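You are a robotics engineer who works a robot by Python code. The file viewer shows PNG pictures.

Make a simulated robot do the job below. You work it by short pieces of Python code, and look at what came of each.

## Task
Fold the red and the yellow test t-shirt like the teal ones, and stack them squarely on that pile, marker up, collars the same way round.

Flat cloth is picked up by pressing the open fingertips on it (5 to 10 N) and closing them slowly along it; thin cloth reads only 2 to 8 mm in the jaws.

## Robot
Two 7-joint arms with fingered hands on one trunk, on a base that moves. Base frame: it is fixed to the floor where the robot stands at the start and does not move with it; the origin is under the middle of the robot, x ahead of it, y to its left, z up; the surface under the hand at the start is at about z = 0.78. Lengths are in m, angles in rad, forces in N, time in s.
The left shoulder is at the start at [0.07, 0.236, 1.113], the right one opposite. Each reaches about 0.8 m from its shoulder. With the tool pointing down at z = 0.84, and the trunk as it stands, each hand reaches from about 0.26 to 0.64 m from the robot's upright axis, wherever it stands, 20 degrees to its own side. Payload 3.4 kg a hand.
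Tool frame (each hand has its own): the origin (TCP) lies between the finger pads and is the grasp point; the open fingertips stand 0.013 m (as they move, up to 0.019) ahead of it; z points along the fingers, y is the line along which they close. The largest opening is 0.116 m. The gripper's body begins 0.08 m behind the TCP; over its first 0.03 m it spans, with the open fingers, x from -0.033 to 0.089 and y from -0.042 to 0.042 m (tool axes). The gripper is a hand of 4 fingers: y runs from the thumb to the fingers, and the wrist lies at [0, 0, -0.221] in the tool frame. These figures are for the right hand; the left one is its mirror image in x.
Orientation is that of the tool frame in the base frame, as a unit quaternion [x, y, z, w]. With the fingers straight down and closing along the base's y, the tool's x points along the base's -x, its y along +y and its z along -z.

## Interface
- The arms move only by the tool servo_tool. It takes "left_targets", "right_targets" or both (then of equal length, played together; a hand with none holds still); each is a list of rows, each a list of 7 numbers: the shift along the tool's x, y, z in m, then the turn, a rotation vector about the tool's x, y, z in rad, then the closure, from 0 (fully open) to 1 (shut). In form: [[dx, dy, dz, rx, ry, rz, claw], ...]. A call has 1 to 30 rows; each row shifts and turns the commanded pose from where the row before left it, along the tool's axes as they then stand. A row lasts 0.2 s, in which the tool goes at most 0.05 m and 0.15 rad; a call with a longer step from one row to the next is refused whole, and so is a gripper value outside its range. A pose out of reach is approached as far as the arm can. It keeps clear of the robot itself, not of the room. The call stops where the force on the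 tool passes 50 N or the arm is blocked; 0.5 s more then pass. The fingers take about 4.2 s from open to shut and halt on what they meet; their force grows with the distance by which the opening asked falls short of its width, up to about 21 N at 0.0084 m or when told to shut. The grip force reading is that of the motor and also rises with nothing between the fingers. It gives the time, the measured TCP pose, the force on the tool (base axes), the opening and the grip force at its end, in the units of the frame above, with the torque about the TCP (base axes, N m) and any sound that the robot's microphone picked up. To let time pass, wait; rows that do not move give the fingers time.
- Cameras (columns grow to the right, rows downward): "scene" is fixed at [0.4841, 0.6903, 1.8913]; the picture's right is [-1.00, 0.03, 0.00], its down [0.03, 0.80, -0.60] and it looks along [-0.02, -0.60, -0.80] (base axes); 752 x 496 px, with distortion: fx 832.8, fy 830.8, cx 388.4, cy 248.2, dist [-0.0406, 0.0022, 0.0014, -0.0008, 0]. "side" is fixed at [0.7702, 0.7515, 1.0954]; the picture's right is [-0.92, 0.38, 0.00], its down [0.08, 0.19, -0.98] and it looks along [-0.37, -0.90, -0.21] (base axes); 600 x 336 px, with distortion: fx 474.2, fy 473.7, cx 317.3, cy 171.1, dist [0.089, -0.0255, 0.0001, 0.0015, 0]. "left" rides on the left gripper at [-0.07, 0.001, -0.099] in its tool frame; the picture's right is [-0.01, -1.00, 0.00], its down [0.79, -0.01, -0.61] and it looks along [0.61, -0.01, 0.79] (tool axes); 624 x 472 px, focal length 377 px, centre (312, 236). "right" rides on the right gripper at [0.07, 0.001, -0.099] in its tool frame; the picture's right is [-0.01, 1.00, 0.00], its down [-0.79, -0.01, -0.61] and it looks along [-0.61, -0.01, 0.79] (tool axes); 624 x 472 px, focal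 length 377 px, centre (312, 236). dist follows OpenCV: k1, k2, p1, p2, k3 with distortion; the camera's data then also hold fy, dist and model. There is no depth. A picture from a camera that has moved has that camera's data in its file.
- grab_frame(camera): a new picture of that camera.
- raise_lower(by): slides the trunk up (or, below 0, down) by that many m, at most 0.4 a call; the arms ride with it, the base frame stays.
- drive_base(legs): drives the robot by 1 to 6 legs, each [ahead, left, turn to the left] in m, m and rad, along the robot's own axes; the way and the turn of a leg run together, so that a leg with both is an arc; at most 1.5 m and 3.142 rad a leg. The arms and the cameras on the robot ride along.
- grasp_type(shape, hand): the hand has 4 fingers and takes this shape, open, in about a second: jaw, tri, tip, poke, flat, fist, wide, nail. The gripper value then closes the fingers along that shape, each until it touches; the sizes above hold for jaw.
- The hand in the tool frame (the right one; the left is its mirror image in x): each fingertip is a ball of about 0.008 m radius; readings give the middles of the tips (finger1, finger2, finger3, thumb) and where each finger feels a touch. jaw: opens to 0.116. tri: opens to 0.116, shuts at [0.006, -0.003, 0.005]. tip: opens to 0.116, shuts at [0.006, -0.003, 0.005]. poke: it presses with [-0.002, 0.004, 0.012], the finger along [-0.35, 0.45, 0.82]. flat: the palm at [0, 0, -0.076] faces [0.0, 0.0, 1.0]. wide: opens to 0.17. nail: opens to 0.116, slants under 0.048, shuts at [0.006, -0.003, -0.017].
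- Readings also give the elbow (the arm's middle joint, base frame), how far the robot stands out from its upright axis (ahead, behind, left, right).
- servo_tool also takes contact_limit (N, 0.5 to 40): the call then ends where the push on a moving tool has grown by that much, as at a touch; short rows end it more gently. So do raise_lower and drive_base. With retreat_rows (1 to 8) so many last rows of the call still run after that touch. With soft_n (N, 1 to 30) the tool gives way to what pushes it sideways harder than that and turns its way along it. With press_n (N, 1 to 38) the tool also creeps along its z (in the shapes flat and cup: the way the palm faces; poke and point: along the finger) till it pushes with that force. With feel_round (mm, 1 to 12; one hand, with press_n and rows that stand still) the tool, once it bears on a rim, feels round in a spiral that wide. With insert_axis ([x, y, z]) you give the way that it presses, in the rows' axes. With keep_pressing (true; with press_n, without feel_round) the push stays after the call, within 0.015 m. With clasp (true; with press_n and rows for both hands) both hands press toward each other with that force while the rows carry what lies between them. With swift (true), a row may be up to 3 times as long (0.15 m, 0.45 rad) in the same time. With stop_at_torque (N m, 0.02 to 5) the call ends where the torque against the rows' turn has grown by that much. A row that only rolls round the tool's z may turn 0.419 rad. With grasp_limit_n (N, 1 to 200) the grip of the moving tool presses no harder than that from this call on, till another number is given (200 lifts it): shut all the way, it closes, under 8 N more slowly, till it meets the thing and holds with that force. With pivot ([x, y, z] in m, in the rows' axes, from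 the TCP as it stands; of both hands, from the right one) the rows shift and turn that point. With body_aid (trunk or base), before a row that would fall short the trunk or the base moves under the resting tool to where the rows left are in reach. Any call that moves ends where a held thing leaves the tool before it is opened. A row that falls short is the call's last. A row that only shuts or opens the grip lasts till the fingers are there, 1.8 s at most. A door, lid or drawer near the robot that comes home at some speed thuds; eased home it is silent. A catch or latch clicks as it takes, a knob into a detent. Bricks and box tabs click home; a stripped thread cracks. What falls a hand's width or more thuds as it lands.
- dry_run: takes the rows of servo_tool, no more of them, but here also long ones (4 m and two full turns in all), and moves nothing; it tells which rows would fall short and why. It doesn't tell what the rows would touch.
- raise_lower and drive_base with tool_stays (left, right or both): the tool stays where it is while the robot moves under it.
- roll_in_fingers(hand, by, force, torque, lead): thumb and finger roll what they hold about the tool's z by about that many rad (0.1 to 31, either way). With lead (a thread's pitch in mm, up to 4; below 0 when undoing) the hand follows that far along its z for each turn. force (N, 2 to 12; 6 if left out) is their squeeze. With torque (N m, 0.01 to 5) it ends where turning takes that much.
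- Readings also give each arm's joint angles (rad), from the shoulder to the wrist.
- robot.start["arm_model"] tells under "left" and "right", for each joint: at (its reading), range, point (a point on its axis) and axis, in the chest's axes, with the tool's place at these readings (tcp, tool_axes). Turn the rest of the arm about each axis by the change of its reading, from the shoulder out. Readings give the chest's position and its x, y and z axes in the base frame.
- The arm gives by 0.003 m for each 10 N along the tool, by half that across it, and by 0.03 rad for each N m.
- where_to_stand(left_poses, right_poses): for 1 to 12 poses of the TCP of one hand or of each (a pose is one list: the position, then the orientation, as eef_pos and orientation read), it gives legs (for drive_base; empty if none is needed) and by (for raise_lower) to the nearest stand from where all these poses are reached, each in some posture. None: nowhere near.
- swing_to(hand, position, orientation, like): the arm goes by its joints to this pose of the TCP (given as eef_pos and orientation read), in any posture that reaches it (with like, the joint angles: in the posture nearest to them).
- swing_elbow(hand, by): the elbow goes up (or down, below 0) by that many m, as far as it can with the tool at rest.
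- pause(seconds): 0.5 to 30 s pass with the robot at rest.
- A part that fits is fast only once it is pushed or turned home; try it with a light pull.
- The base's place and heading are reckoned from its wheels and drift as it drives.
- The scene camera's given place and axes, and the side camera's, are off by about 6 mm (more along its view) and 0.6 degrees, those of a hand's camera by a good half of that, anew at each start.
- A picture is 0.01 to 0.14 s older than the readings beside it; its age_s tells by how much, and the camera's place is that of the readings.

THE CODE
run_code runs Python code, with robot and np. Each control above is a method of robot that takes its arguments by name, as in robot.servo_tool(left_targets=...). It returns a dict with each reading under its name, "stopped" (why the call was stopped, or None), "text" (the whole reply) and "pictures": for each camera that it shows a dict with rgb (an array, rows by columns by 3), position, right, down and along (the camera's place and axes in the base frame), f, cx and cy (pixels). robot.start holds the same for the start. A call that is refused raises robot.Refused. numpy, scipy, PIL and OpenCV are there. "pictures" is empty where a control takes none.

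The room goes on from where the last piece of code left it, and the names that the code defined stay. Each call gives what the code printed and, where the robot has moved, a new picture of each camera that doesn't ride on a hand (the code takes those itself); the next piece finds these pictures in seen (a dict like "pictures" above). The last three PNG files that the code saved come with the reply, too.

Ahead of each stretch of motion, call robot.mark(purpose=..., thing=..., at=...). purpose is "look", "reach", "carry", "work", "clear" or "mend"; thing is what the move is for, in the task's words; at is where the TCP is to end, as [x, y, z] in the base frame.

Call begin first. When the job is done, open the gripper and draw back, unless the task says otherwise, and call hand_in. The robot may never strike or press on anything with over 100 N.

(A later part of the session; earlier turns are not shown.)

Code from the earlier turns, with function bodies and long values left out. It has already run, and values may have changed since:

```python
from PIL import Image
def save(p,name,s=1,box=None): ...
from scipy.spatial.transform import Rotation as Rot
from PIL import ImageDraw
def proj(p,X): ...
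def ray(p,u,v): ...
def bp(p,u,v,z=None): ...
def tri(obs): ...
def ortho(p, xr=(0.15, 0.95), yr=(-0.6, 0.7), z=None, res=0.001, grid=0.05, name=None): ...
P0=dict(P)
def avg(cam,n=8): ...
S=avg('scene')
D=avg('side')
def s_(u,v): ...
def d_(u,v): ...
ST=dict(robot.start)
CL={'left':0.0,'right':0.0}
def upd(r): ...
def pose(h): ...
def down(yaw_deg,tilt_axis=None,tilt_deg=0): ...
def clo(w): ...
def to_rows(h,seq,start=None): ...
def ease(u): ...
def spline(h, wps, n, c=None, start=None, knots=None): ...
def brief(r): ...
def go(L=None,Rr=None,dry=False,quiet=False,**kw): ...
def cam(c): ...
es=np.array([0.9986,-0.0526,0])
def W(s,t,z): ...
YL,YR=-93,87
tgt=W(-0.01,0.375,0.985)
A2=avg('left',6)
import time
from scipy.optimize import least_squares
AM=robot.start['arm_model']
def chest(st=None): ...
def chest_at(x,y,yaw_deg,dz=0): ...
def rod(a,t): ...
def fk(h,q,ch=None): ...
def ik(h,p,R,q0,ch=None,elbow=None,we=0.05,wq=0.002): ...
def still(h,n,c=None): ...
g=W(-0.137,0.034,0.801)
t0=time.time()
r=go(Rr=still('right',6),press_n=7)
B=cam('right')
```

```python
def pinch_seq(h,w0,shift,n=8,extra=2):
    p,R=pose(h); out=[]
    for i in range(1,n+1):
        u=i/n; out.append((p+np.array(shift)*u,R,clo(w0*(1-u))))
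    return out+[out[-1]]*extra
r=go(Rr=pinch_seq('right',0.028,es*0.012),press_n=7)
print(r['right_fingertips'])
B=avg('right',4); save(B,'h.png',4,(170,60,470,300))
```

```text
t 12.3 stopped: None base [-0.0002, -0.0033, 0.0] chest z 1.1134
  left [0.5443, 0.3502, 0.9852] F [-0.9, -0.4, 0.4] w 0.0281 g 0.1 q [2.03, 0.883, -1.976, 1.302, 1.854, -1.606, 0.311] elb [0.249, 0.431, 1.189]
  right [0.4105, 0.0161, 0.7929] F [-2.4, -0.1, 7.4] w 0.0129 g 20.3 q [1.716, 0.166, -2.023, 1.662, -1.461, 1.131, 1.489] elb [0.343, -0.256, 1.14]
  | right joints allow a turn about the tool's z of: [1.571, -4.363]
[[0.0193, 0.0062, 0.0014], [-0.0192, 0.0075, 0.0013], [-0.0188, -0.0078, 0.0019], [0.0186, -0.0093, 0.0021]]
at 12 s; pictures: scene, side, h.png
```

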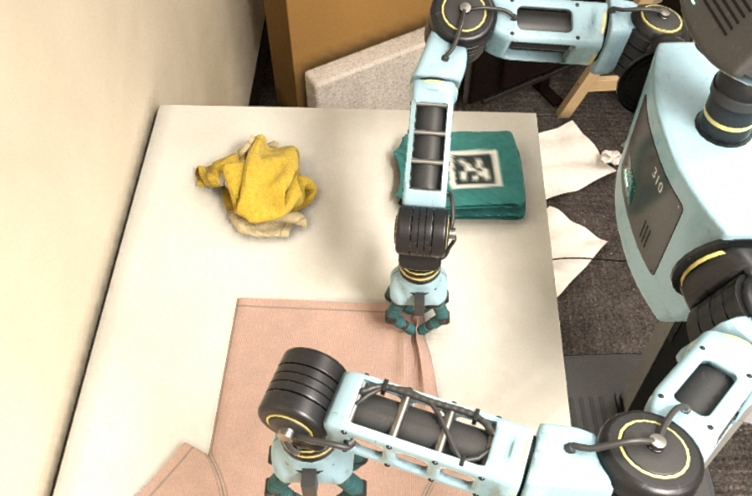

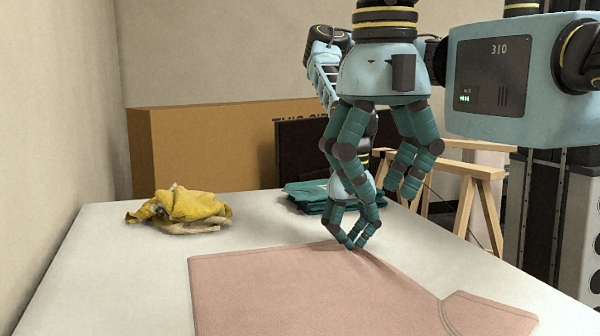

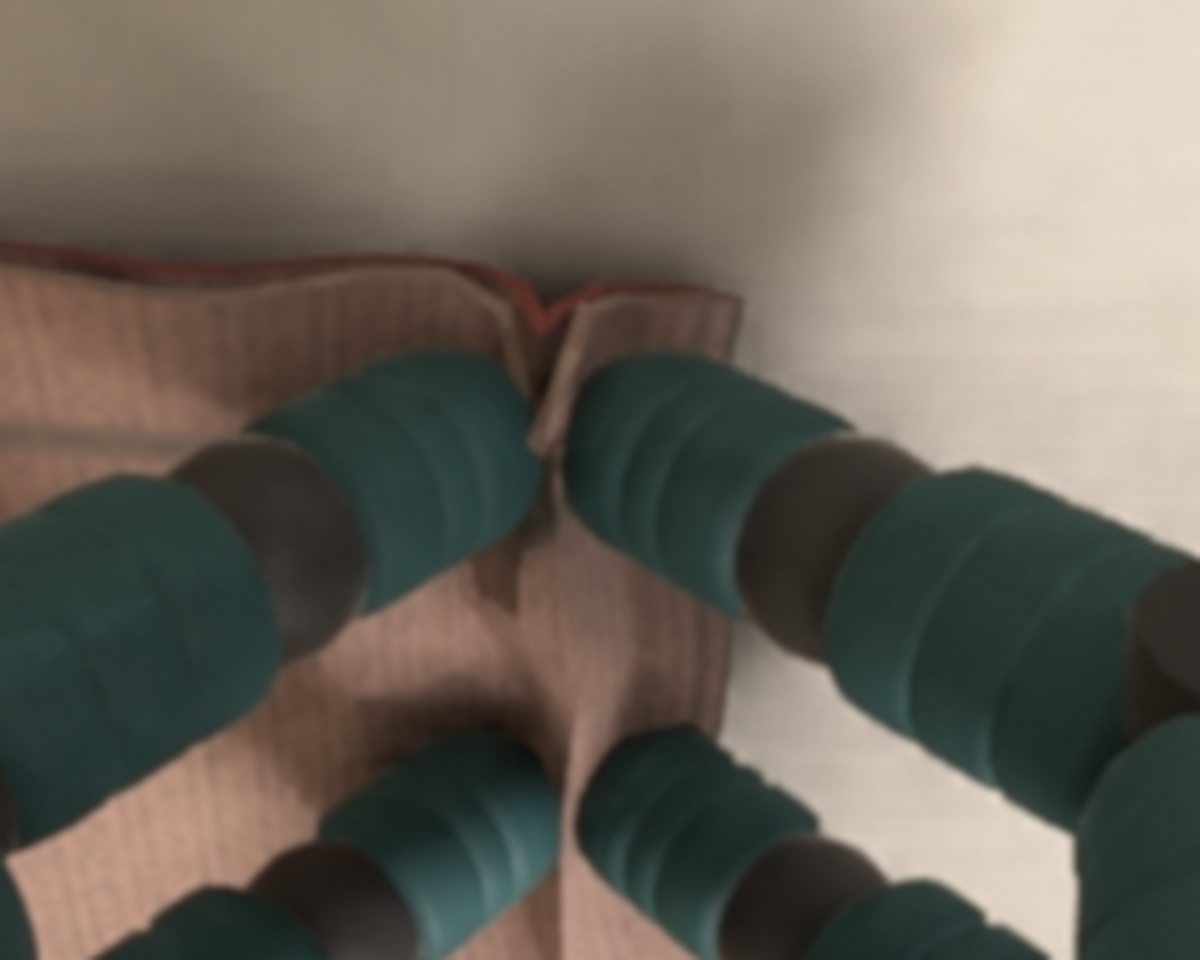

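```python
p,R=pose('right'); tgt=p+es*0.035+np.array([0,0,0.07])
robot.mark(purpose="work",thing="red t-shirt hem",at=list(tgt))
r=go(Rr=spline('right',[(p+es*0.004+np.array([0,0,0.025]),R),(tgt,R)],6))
B=avg('right',4); save(B,'h.png',2)
save(avg('scene',4),'s.png',4,(300,240,520,440))
save(avg('side',4),'d.png',5,(250,160,480,320))
```

```text
t 14.0 stopped: None base [-0.0002, -0.0033, 0.0] chest z 1.1133
  left [0.5449, 0.3503, 0.9851] F [-0.2, 0.0, 0.5] w 0.0281 g 0.1 q [2.032, 0.887, -1.976, 1.306, 1.854, -1.606, 0.312] elb [0.248, 0.431, 1.189]
  right [0.4463, 0.0139, 0.8608] F [-0.2, 0.1, -0.4] w 0.0129 g 20.5 q [1.799, 0.195, -1.92, 1.574, -1.34, 1.271, 1.354] elb [0.339, -0.263, 1.166]
  | right joints allow a turn about the tool's z of: [1.745, -4.363]
at 14 s; pictures: scene, side, h.png, s.png, d.png
```

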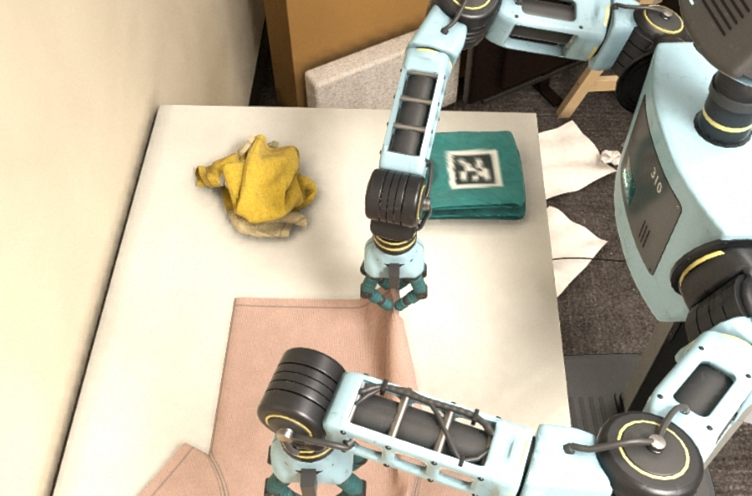

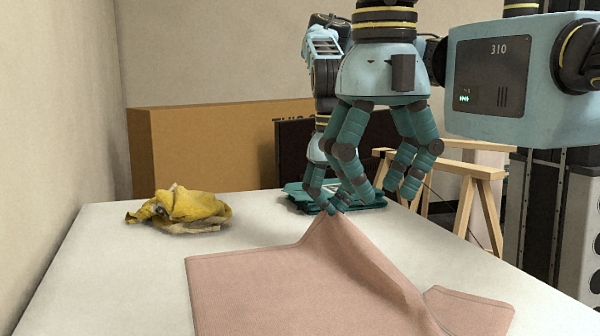

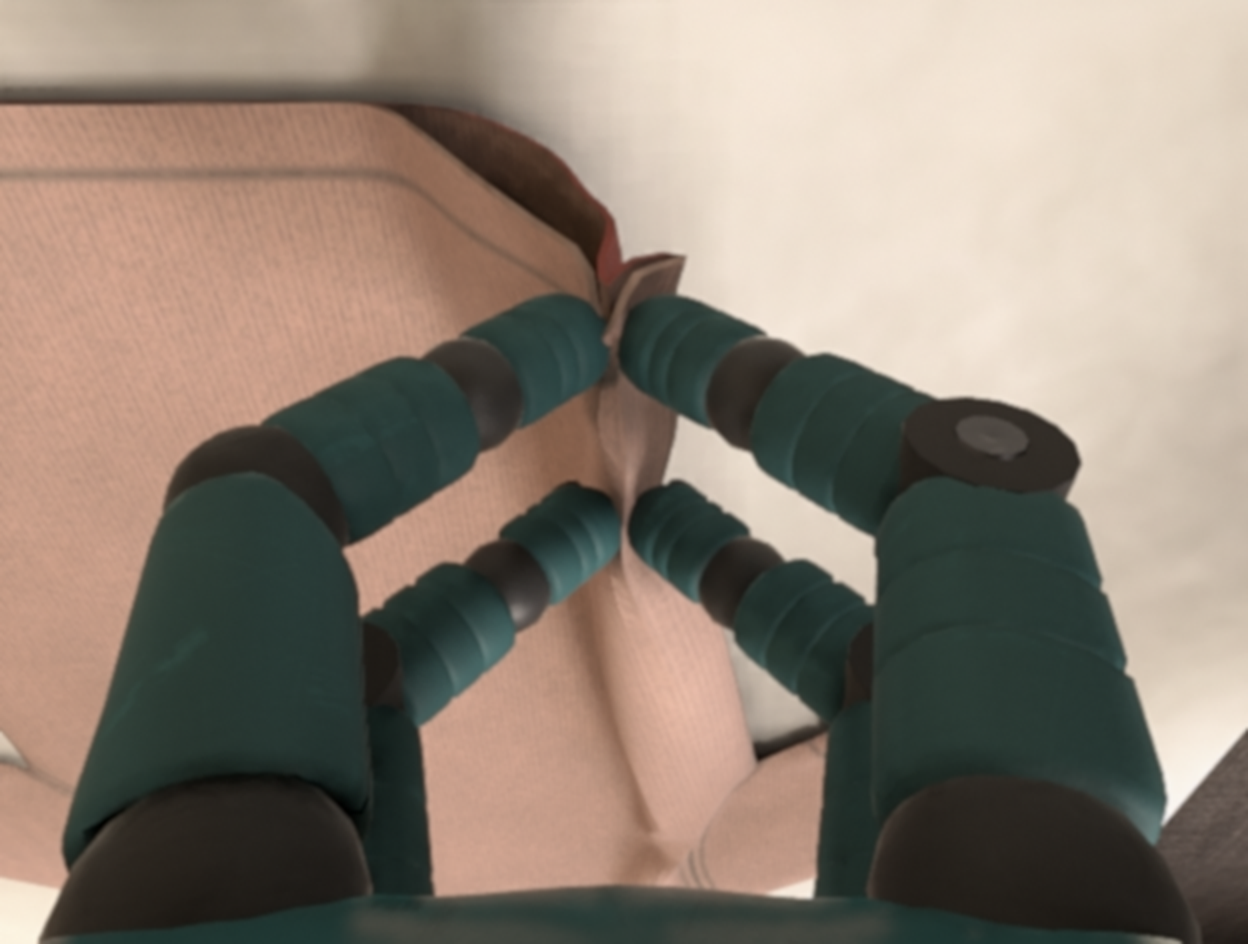

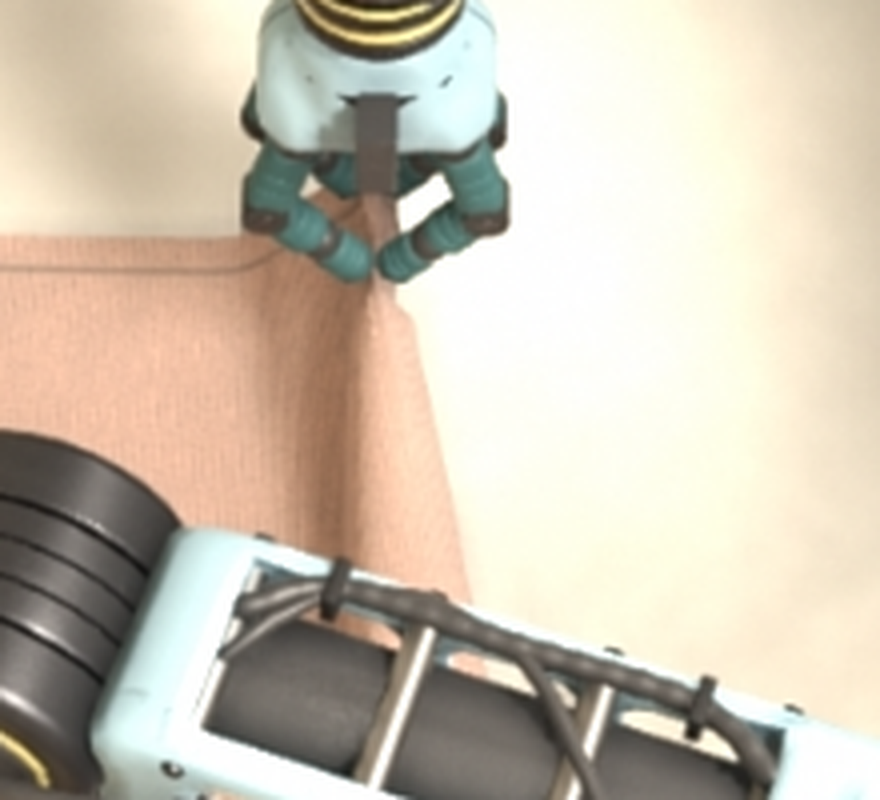

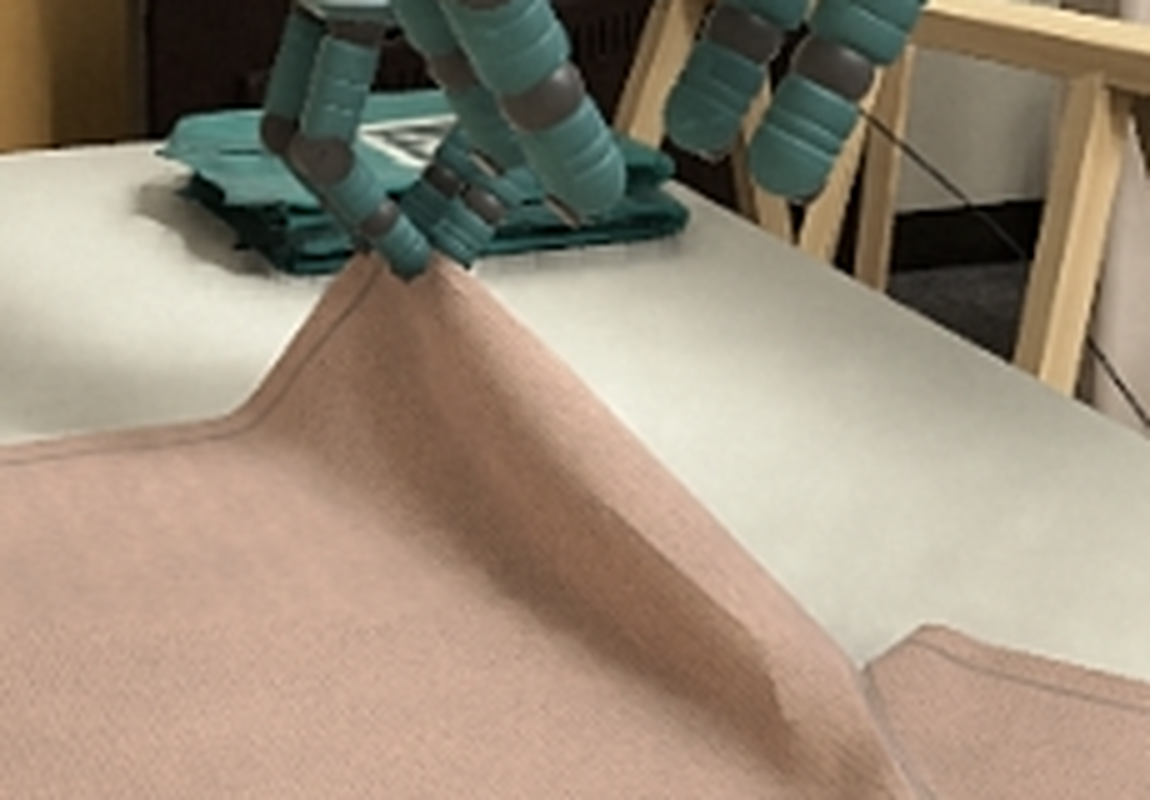

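```python
B=avg('right',10)
im=(255*(B['rgb']/255.)**0.6).astype(np.uint8)
save(im,'h.png',8,(180,35,360,175))
for n,(u,v) in dict(inner=(250,80),inner2=(275,100),inner3=(235,65),edge=(305,125),top=(100,150),shade=(290,230)).items(): print(n,B['rgb'][v-1:v+2,u-1:u+2].mean((0,1)).round())
```

```text
inner [58. 40. 31.]
inner2 [46. 31. 22.]
inner3 [73. 52. 42.]
edge [109.  61.  53.]
top [191. 151. 131.]
shade [129.  92.  73.]
at 14 s; pictures: h.png
```

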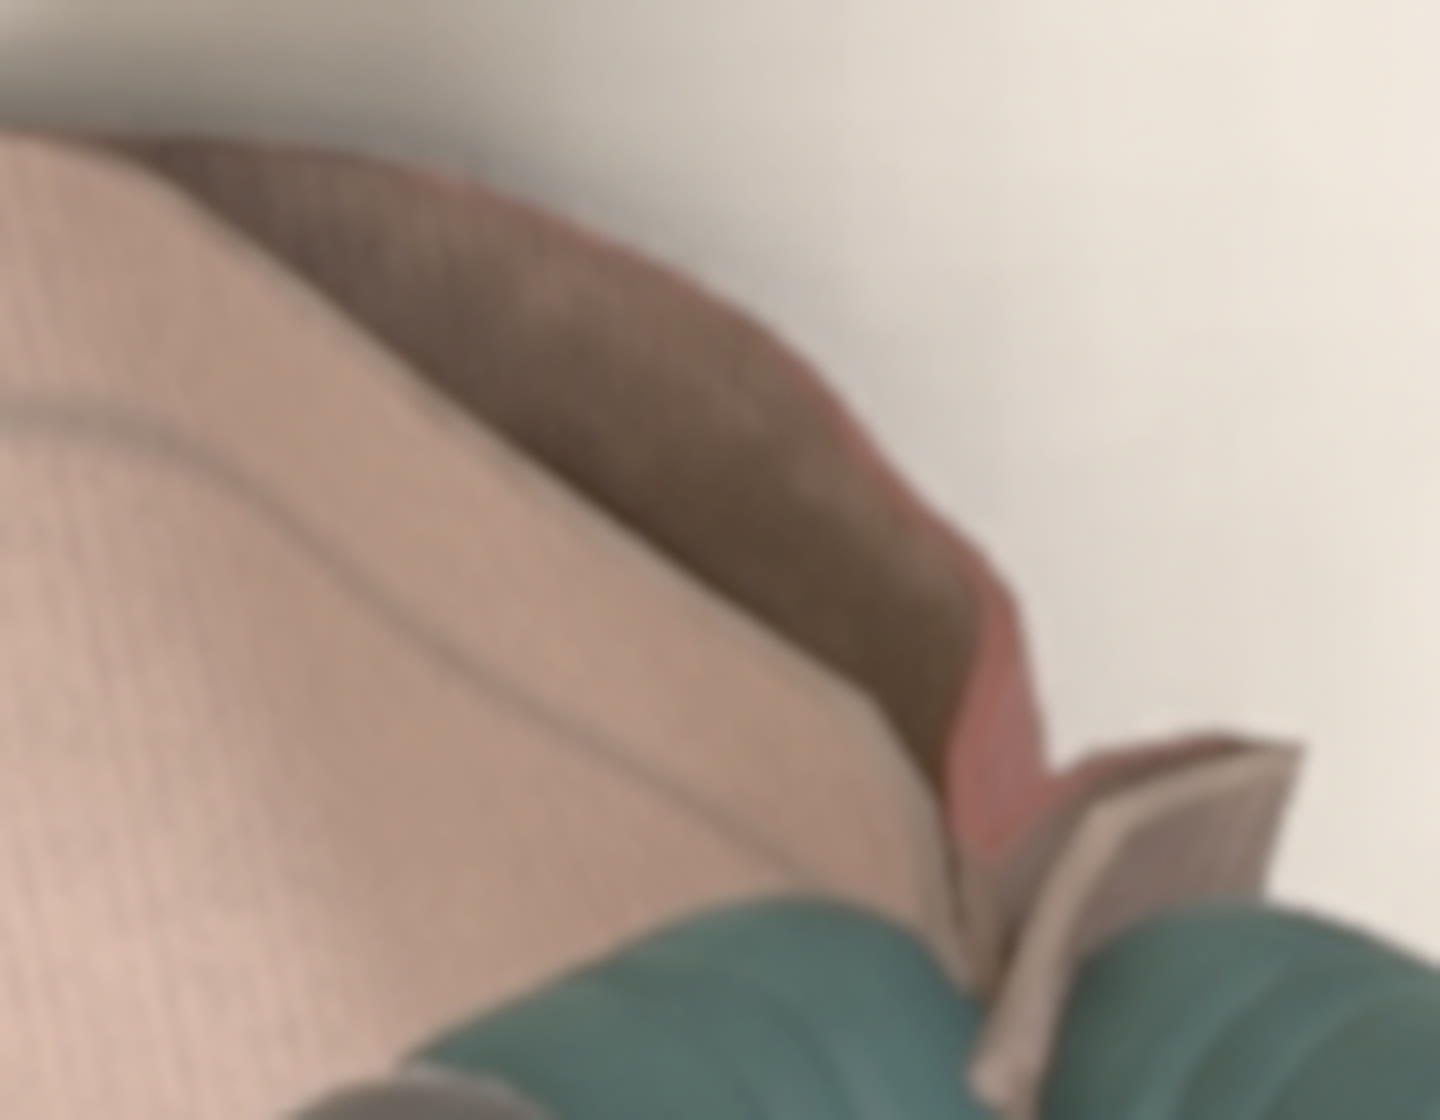

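```python
S2=avg('scene',6); D2=avg('side',6)
def crop_grid(p,box,s,name=None,step=10,marks=None):
    im=Image.fromarray(p['rgb']).crop(box); im=im.resize((int(im.width*s),int(im.height*s)),Image.BICUBIC); d=ImageDraw.Draw(im,'RGBA')
    for u in range((box[0]//step+1)*step,box[2],step):
        x=(u-box[0]+0.5)*s; d.line([(x,0),(x,im.height)],fill=(0,0,255,45)); d.text((x+1,0),str(u),fill=(255,0,0,255))
    for v in range((box[1]//step+1)*step,box[3],step):
        y=(v-box[1]+0.5)*s; d.line([(0,y),(im.width,y)],fill=(0,0,255,45)); d.text((0,y+1),str(v),fill=(255,0,0,255))
    for X in (marks if marks is not None else []):
        u,v=proj(p,X); x=(u-box[0]+0.5)*s; y=(v-box[1]+0.5)*s; d.ellipse([x-4,y-4,x+4,y+4],outline=(255,0,255,255),width=2)
    if name: im.save(name)
    return im
def tips(h,st=None):
    st=st or ST
    return np.array(st[h+'_eef_pos'])+Rot.from_quat(st[h+'_orientation']).apply(np.array(st[h+'_fingertips']))
T=np.vstack([tips('left'),tips('right')]); print(T.round(4))
crop_grid(D2,(300,150,440,230),10,'d.png',marks=T)
crop_grid(S2,(350,270,440,330),12,'s.png',marks=T)
crop_grid(D,(340,225,560,336),6,'d0.png',marks=[[0.369,-0.012,0.783],[0.385,0.248,0.783],[0.345,0.234,0.783],[0.295,0.328,0.783]])
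```

```text
[[ 0.5664  0.33    0.9805]
 [ 0.5682  0.3682  0.98  ]
 [ 0.5236  0.3705  0.9806]
 [ 0.5219  0.3328  0.9805]
 [ 0.4392 -0.0051  0.8593]
 [ 0.4397  0.0334  0.8596]
 [ 0.455   0.0323  0.859 ]
 [ 0.4547 -0.0051  0.8586]]
at 14 s; pictures: d.png, s.png, d0.png
```

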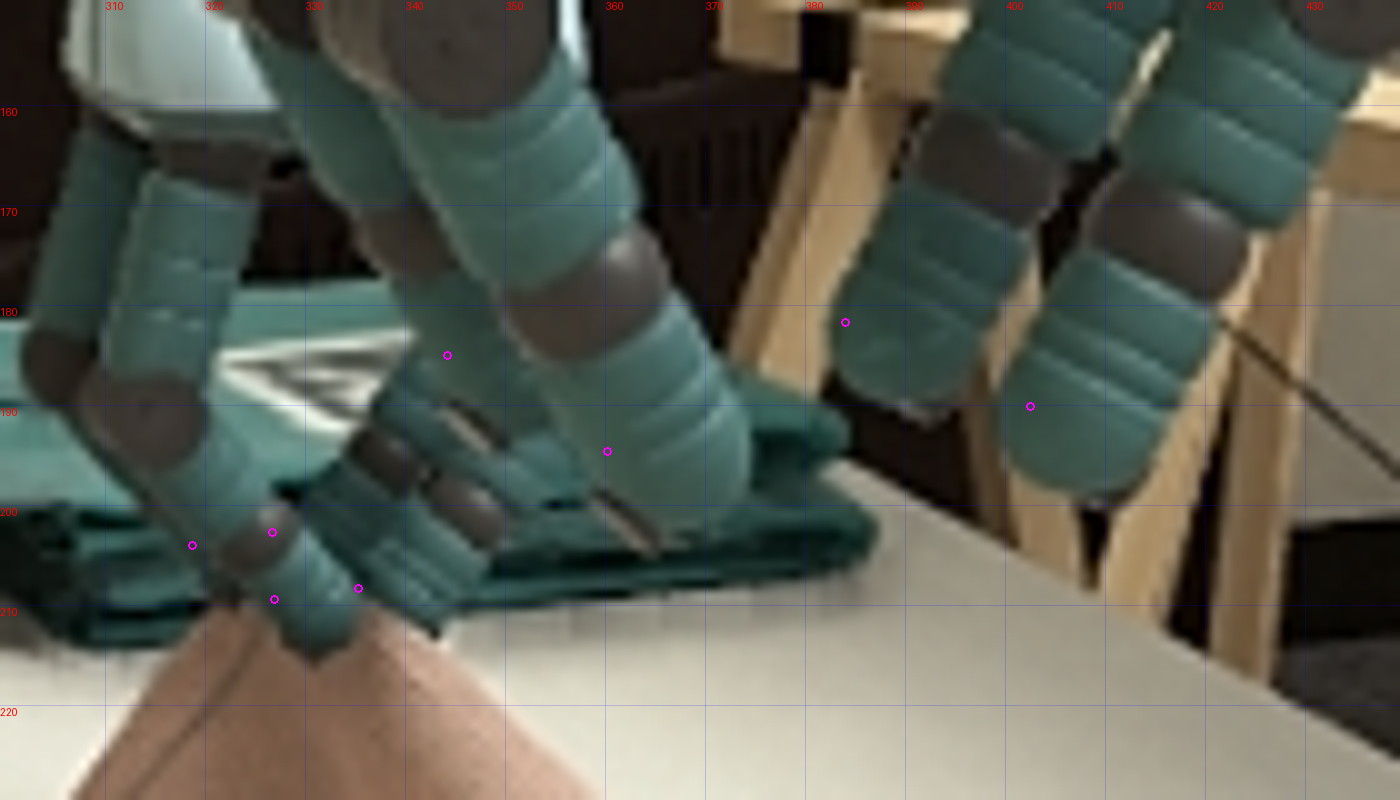

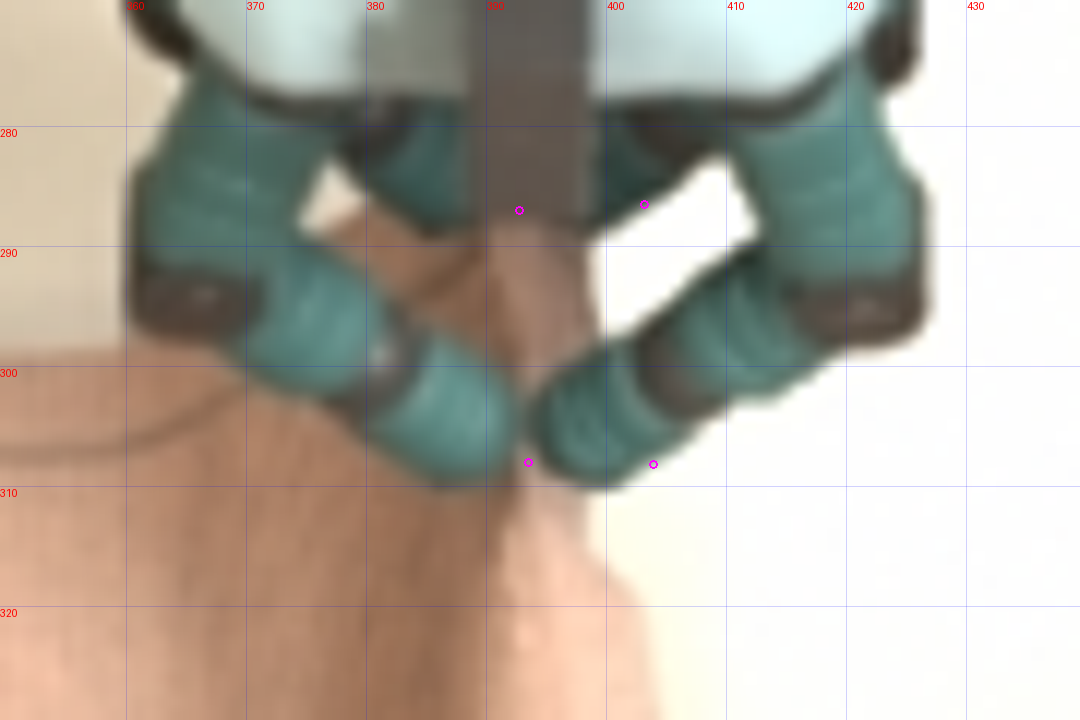

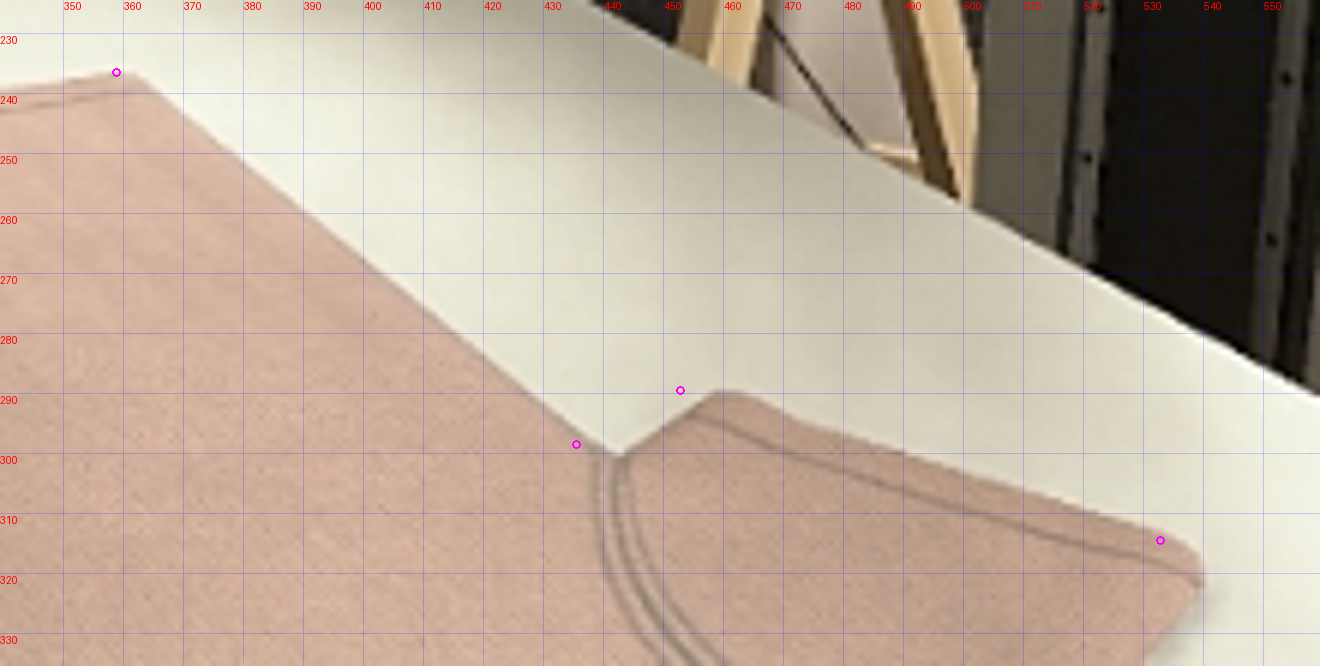

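```python
RAW={'scene':dict(P0['scene']),'side':dict(P0['side'])}
# (3D prior, sigma, scene px, side px)
OBS=[(T[0],.001,None,(350.5,186.5)),(T[1],.001,None,(366.6,195.5)),(T[2],.001,None,(408,191.3)),(T[3],.001,None,(389.8,182.8)),
 (T[6],.001,(388,305),(331.3,210.5)),(T[5],.001,(399,305),None),
 ([0.699,-0.035,0.783],.003,(232.5,300),(183,259)),([0.369,-0.012,0.783],.002,(442,305),(363,237.5)),
 ([0.384,0.247,0.783],.003,None,(442.6,300.5)),([0.344,0.234,0.783],.003,(470,455),(459,290)),([0.294,0.328,0.783],.003,None,(540,317)),
 ([0.872,-0.489,0.78],(.03,.03,.001),(159,105),(84,204))]
for a,b in [((220,135),(190,215)),((950,115),(795,153)),((1040,635),(1080,295)),((265,665),(390,375)),((130,265),(150,272)),((855,240),(770,198)),((535,520),(595,300))]:
    X,_=tri([s_(*a),d_(*b)]); OBS.append((X,.05,s_(*a)[1:],d_(*b)[1:]))
def adj(p,x):
    q=dict(p); Rm=Rot.from_rotvec(x[3:]); q['position']=p['position']+x[:3]
    for k in('right','down','along'): q[k]=Rm.apply(p[k])
    return q
def calib():
    def f(x):
        cs=adj(RAW['scene'],x[:6]); cd=adj(RAW['side'],x[6:12]); e=[x[:3]/.007,x[3:6]/.01,x[6:9]/.007,x[9:12]/.01]
        for i,(X,s,a,b) in enumerate(OBS):
            d=x[12+3*i:15+3*i]; e.append(d/np.array(s)); Y=np.array(X)+d
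            if a: e.append((proj(cs,Y)-a)/0.8)
            if b: e.append((proj(cd,Y)-b)/0.8)
        return np.concatenate(e)
    s=least_squares(f,np.zeros(12+3*len(OBS)),loss='soft_l1',x_scale=0.005)
    print('cost',s.cost,s.x[:12].round(4))
    for i,o in enumerate(OBS): print((np.array(o[0])+s.x[12+3*i:15+3*i]).round(4))
    return {'scene':adj(RAW['scene'],s.x[:6]),'side':adj(RAW['side'],s.x[6:12])}
CAL=calib()
def fix(p,c):
    q=dict(p)
    if c in CAL:
        for k in('position','right','down','along'): q[k]=CAL[c][k]
    return q
def cam(c,n=1):
    p=avg(c,n) if n>1 else robot.grab_frame(camera=c)['pictures'][c]
    return fix(p,c)
S=fix(S,'scene');D=fix(D,'side')
a=ortho(cam('side',4),xr=(0.25,0.85),yr=(-0.1,0.45),z=0.783,res=0.0008)
b=ortho(cam('scene',4),xr=(0.25,0.85),yr=(-0.1,0.45),z=0.783,res=0.0008)
save(np.hstack([a,b]),'o.png')
ortho(S,xr=(0.15,0.5),yr=(-0.45,-0.1),z=0.817,res=0.0004,name='teal_o.png',grid=0.025)
```

```text
cost 8.617644090178977 [-0.0009 -0.0012 -0.0024  0.0033  0.0051 -0.0021  0.0031 -0.0007  0.0008
 -0.0011 -0.0006  0.0058]
[0.5663 0.3302 0.9803]
[0.568  0.3682 0.9802]
[0.5238 0.3703 0.9806]
[0.522  0.3328 0.9805]
[0.4552 0.0322 0.8589]
[0.4396 0.0333 0.8597]
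[ 0.6984 -0.0339  0.7833]
[ 0.3688 -0.0132  0.783 ]
[0.3828 0.2487 0.7819]
[0.3465 0.2366 0.785 ]
[0.2939 0.3289 0.782 ]
[ 0.8723 -0.4832  0.7801]
[ 0.4095 -0.3575  0.8155]
[ 0.2221 -0.3571  0.8175]
[ 0.2218 -0.1873  0.8147]
[ 0.4083 -0.1853  0.813 ]
[ 0.4341 -0.3173  0.8108]
[ 0.2509 -0.3158  0.8156]
[ 0.3403 -0.2267  0.8152]
at 14 s; pictures: o.png, teal_o.png
```

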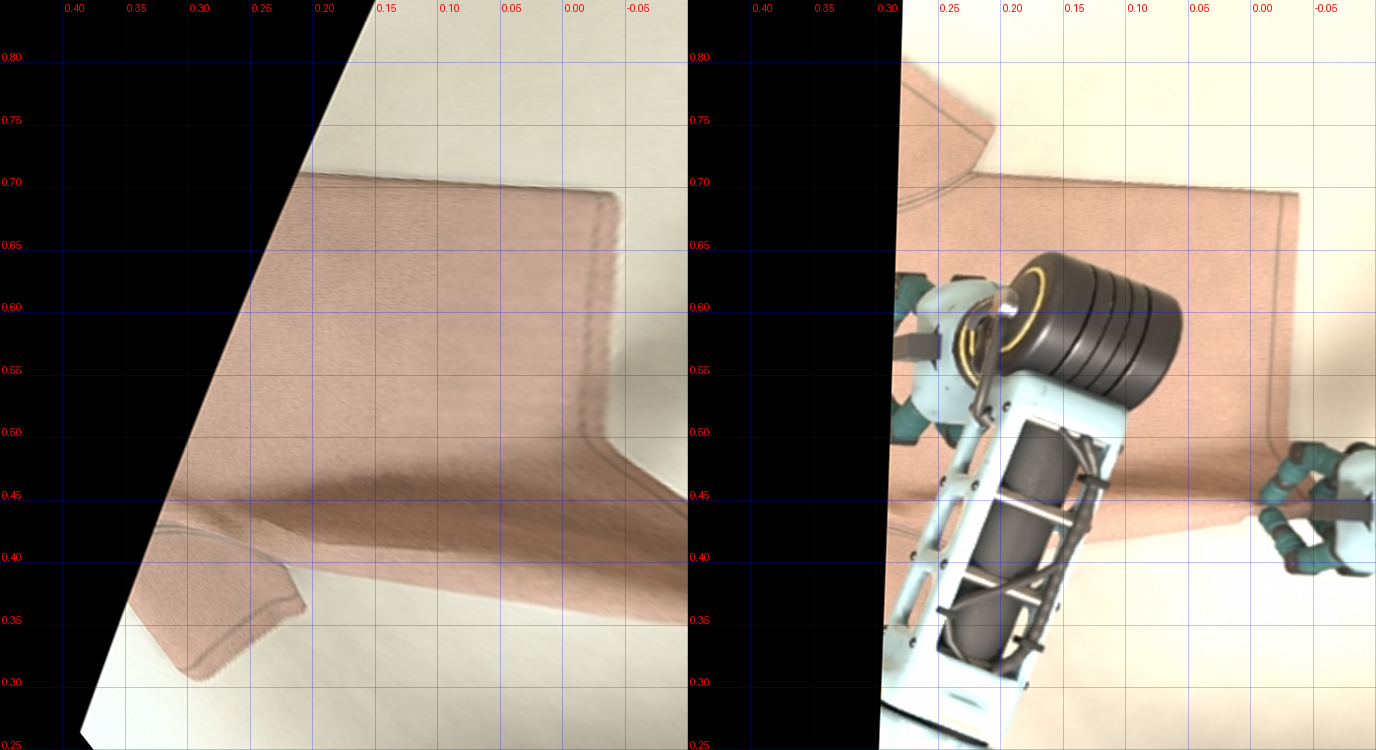

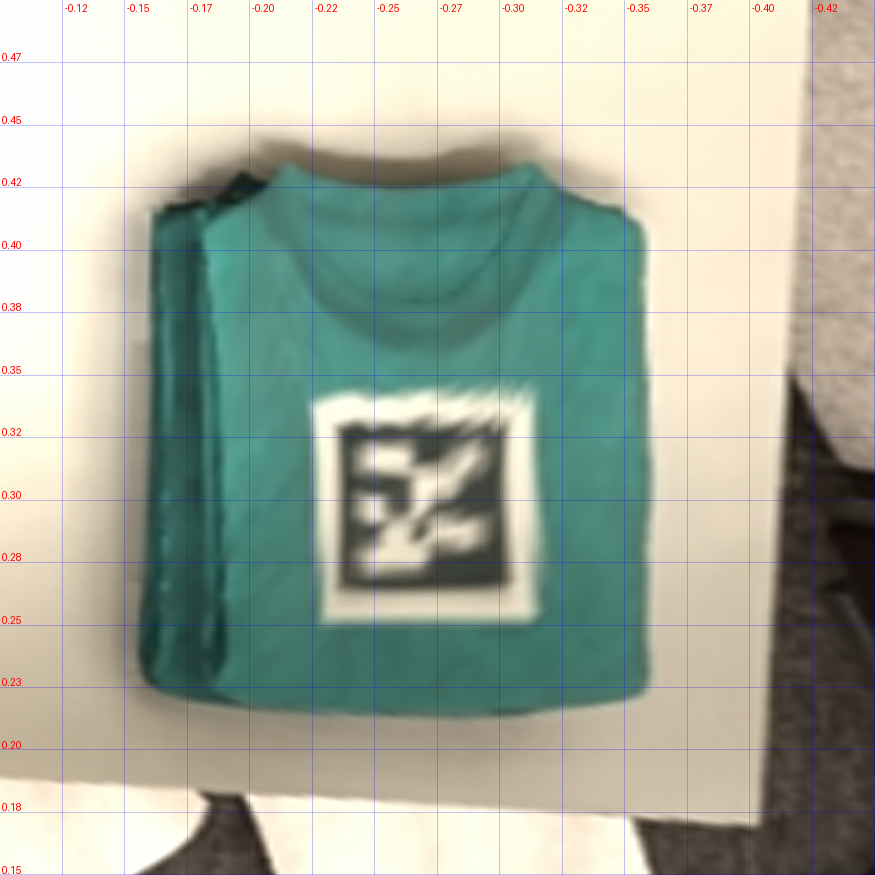

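```python
ang=np.radians(-3.5); O=np.array([0.529,-0.028,0]); es=np.array([np.cos(ang),np.sin(ang),0]); et=np.array([-np.sin(ang),np.cos(ang),0])
robot.mark(purpose="reach",thing="red t-shirt near sleeve",at=[0.362,0.288,0.795])
r=go(spline('left',[(np.array([0.362,0.288,0.865]),down(-88))],9,c=clo(0.04)))
A=cam('left',3)
T=tips('left'); T[:,2]=0.784
crop_grid(A,(0,0,624,472),2,'h.png',step=50,marks=T)
ortho(A,xr=(0.25,0.6),yr=(0.2,0.5),z=0.784,res=0.0005,name='oa.png',grid=0.025)
```

```text
t 16.5 stopped: None base [-0.0002, -0.0033, 0.0] chest z 1.1128
  left [0.3616, 0.2864, 0.8655] F [0.4, -0.4, -0.4] w 0.0398 g 0.1 q [1.991, 1.379, -2.101, 2.283, 1.552, -1.428, 0.916] elb [0.146, 0.5, 1.131]
  right [0.4463, 0.0138, 0.8606] F [-0.4, 0.4, -0.4] w 0.0129 g 21.3 q [1.799, 0.194, -1.92, 1.571, -1.34, 1.271, 1.353] elb [0.339, -0.262, 1.165]
  | left joints allow a turn about the tool's z of: [3.84, -2.094]
at 16 s; pictures: scene, side, h.png, oa.png
```

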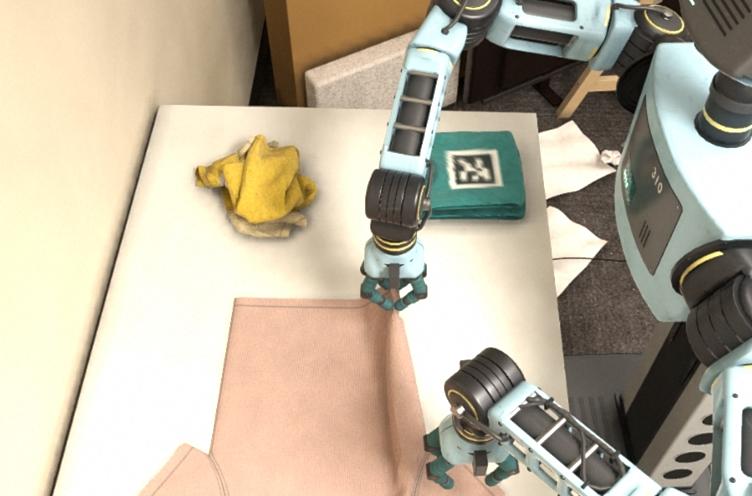

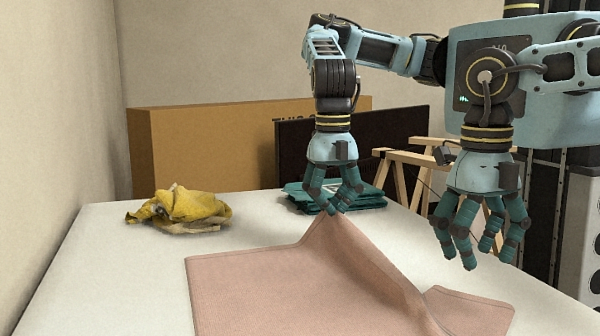

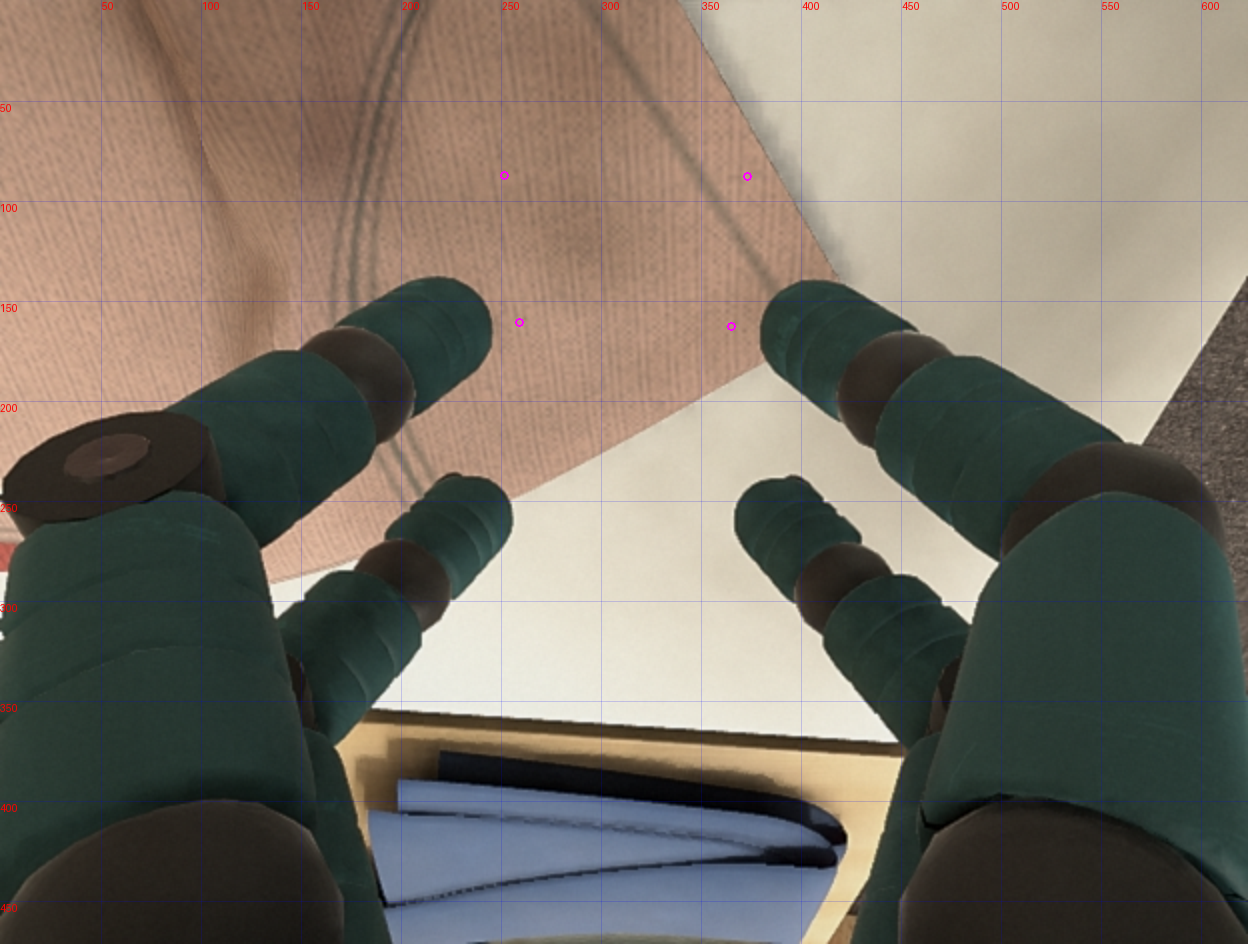

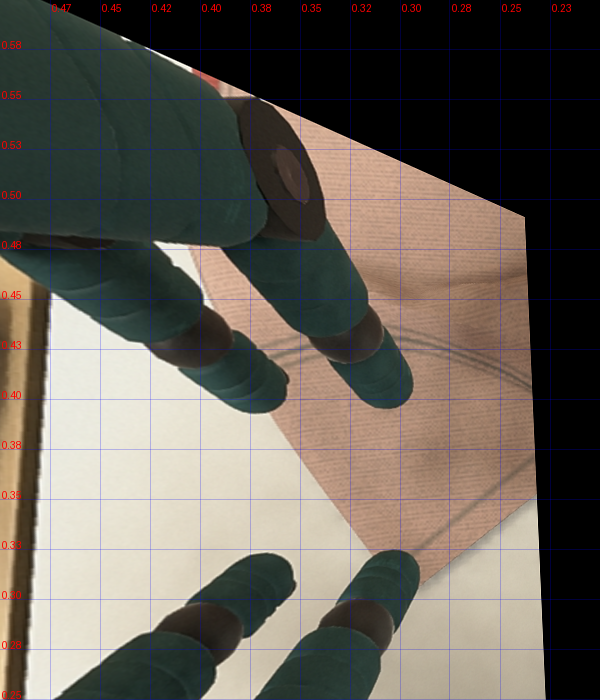

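```python
r=go(spline('left',[(np.array([0.361,0.288,0.800]),down(-87))],5),quiet=True)
r=go(still('left',5),press_n=7,quiet=True); print(r['left_eef_pos'],r['left_force'])
robot.mark(purpose="work",thing="red t-shirt near sleeve",at=[0.379,0.288,0.793])
r=go(pinch_seq('left',0.04,np.array([0.018,0.001,0]),n=9),press_n=7)
print(r['left_fingertips'])
A=cam('left',3); save(A,'h.png',2)
```

```text
[0.3602, 0.2885, 0.795] [-1.4, 0.7, 7.7]
t 22.1 stopped: None base [-0.0002, -0.0033, 0.0] chest z 1.113
  left [0.3777, 0.2896, 0.7931] F [-2.2, 0.0, 6.9] w 0.0137 g 21.0 q [1.799, 1.269, -2.155, 2.147, 1.424, -1.234, 0.941] elb [0.175, 0.49, 1.121]
  right [0.4457, 0.0134, 0.8609] F [-0.5, 0.2, -0.6] w 0.0129 g 20.8 q [1.798, 0.194, -1.92, 1.569, -1.34, 1.271, 1.351] elb [0.339, -0.262, 1.165]
  | left joints allow a turn about the tool's z of: [3.84, -1.92]
[[-0.0191, 0.0055, 0.0007], [0.0185, 0.0081, 0.0023], [0.019, -0.0084, 0.0013], [-0.0188, -0.0099, 0.0019]]
at 22 s; pictures: scene, side, h.png
```

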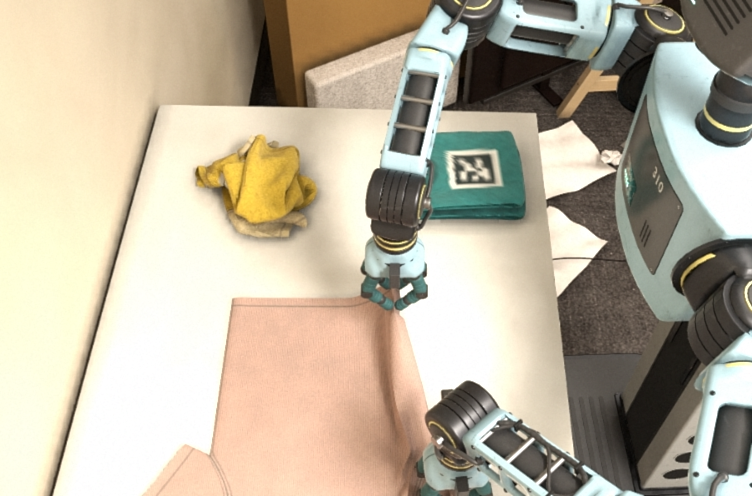

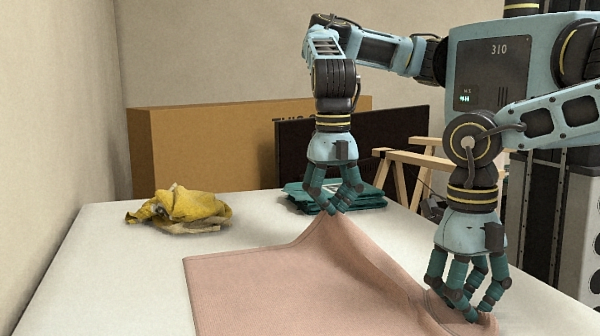

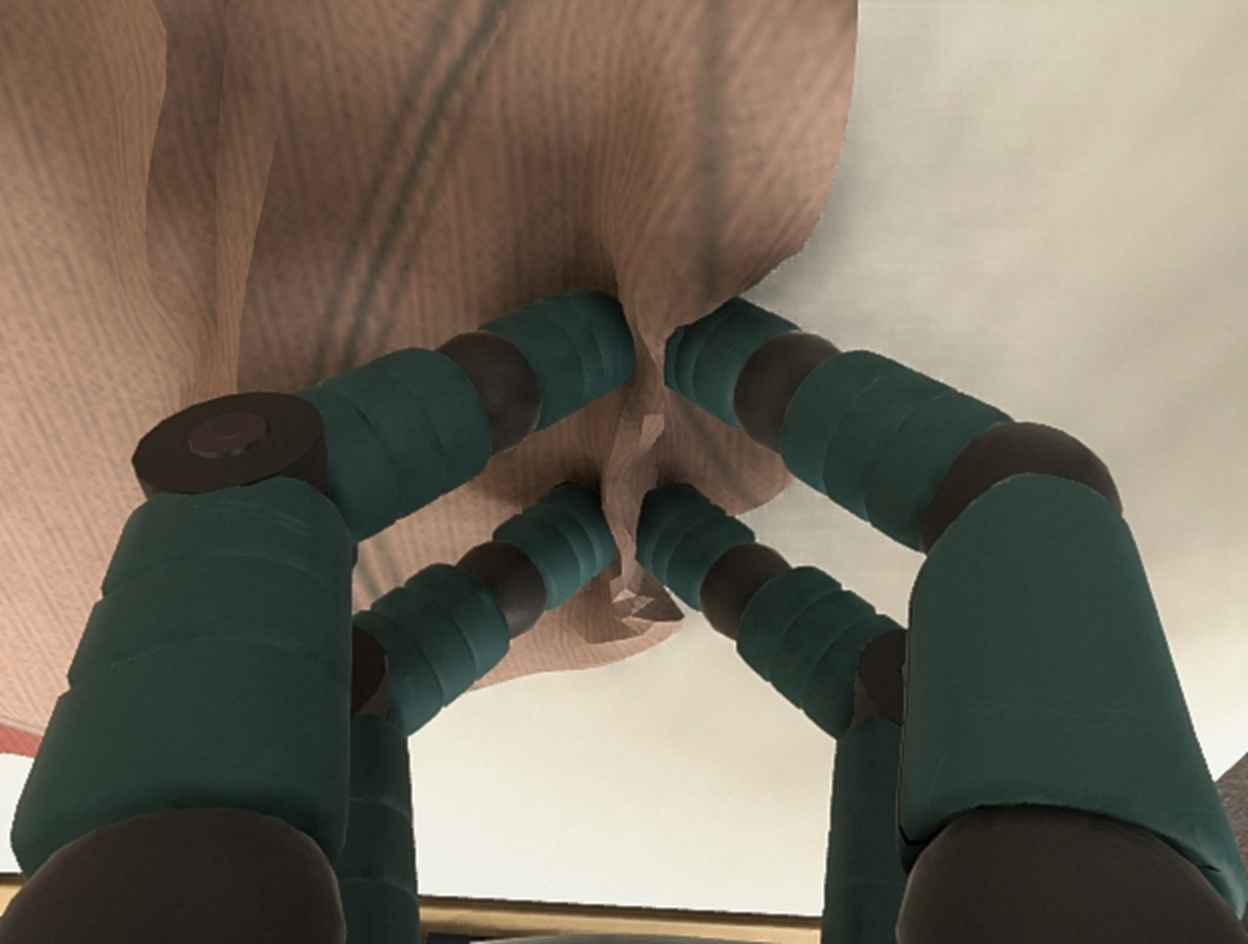

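```python
def st_(p): d=np.array(p)-O; return np.array([d@es,d@et,p[2]]).round(4)
print(st_(pose('left')[0]),st_(pose('right')[0]))
YL,YR=-95,86.5
L=spline('left',[(W(-0.165,0.318,0.835),down(-90)),(W(-0.125,0.328,0.868),down(-93,et,4)),(W(-0.075,0.331,0.876),down(YL,et,12)),(W(-0.025,0.331,0.852),down(YL,et,20)),(W(0.004,0.331,0.808),down(YL,et,25))],18,knots=[0,.2,.4,.6,.8,1])
Rr=spline('right',[(W(-0.095,0.036,0.852),down(YR)),(W(-0.100,0.035,0.838),down(YR,et,4)),(W(-0.086,0.035,0.830),down(YR,et,12)),(W(-0.068,0.035,0.820),down(YR,et,20)),(W(-0.056,0.035,0.806),down(YR,et,25))],18,knots=[0,.2,.4,.6,.8,1])
robot.mark(purpose="work",thing="red t-shirt near side",at=list(L[-1][0]))
r=go(L,Rr)
def look(n=2,xr=(0.25,0.85),yr=(-0.1,0.45),z=0.785,res=0.0008):
    global A,B,SC,SD
    A=cam('left',n);B=cam('right',n);SC=cam('scene',n);SD=cam('side',n)
    save(np.hstack([A['rgb'],B['rgb']]),'h.png',1.3)
    save(np.hstack([ortho(SD,xr=xr,yr=yr,z=z,res=res),ortho(SC,xr=xr,yr=yr,z=z,res=res)]),'o.png')
look()
```

```text
[-0.1704  0.3078  0.7931] [-0.0857  0.0362  0.8609]
t 26.3 stopped: None base [-0.0002, -0.0033, 0.0] chest z 1.1135
  left [0.5521, 0.3013, 0.8124] F [-1.7, -0.9, -0.6] w 0.0129 g 21.5 q [1.433, 0.19, -1.89, 0.18, 1.852, -1.792, -0.112] elb [0.34, 0.261, 1.067]
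  right [0.4769, 0.0107, 0.8051] F [-1.7, 0.0, -0.6] w 0.0121 g 21.9 q [1.48, -0.096, -1.873, 0.695, -1.084, 1.613, 0.806] elb [0.338, -0.183, 1.08]
  | left hand out of reach, approached as far as the arm can: row 18 (row 18: the arm is stretched; short by 0.006 m and 0.0 rad)
  | left joints allow a turn about the tool's z of: [2.967, -3.142]
  | right joints allow a turn about the tool's z of: [2.269, -3.84]
at 27 s; pictures: scene, side, h.png, o.png
```

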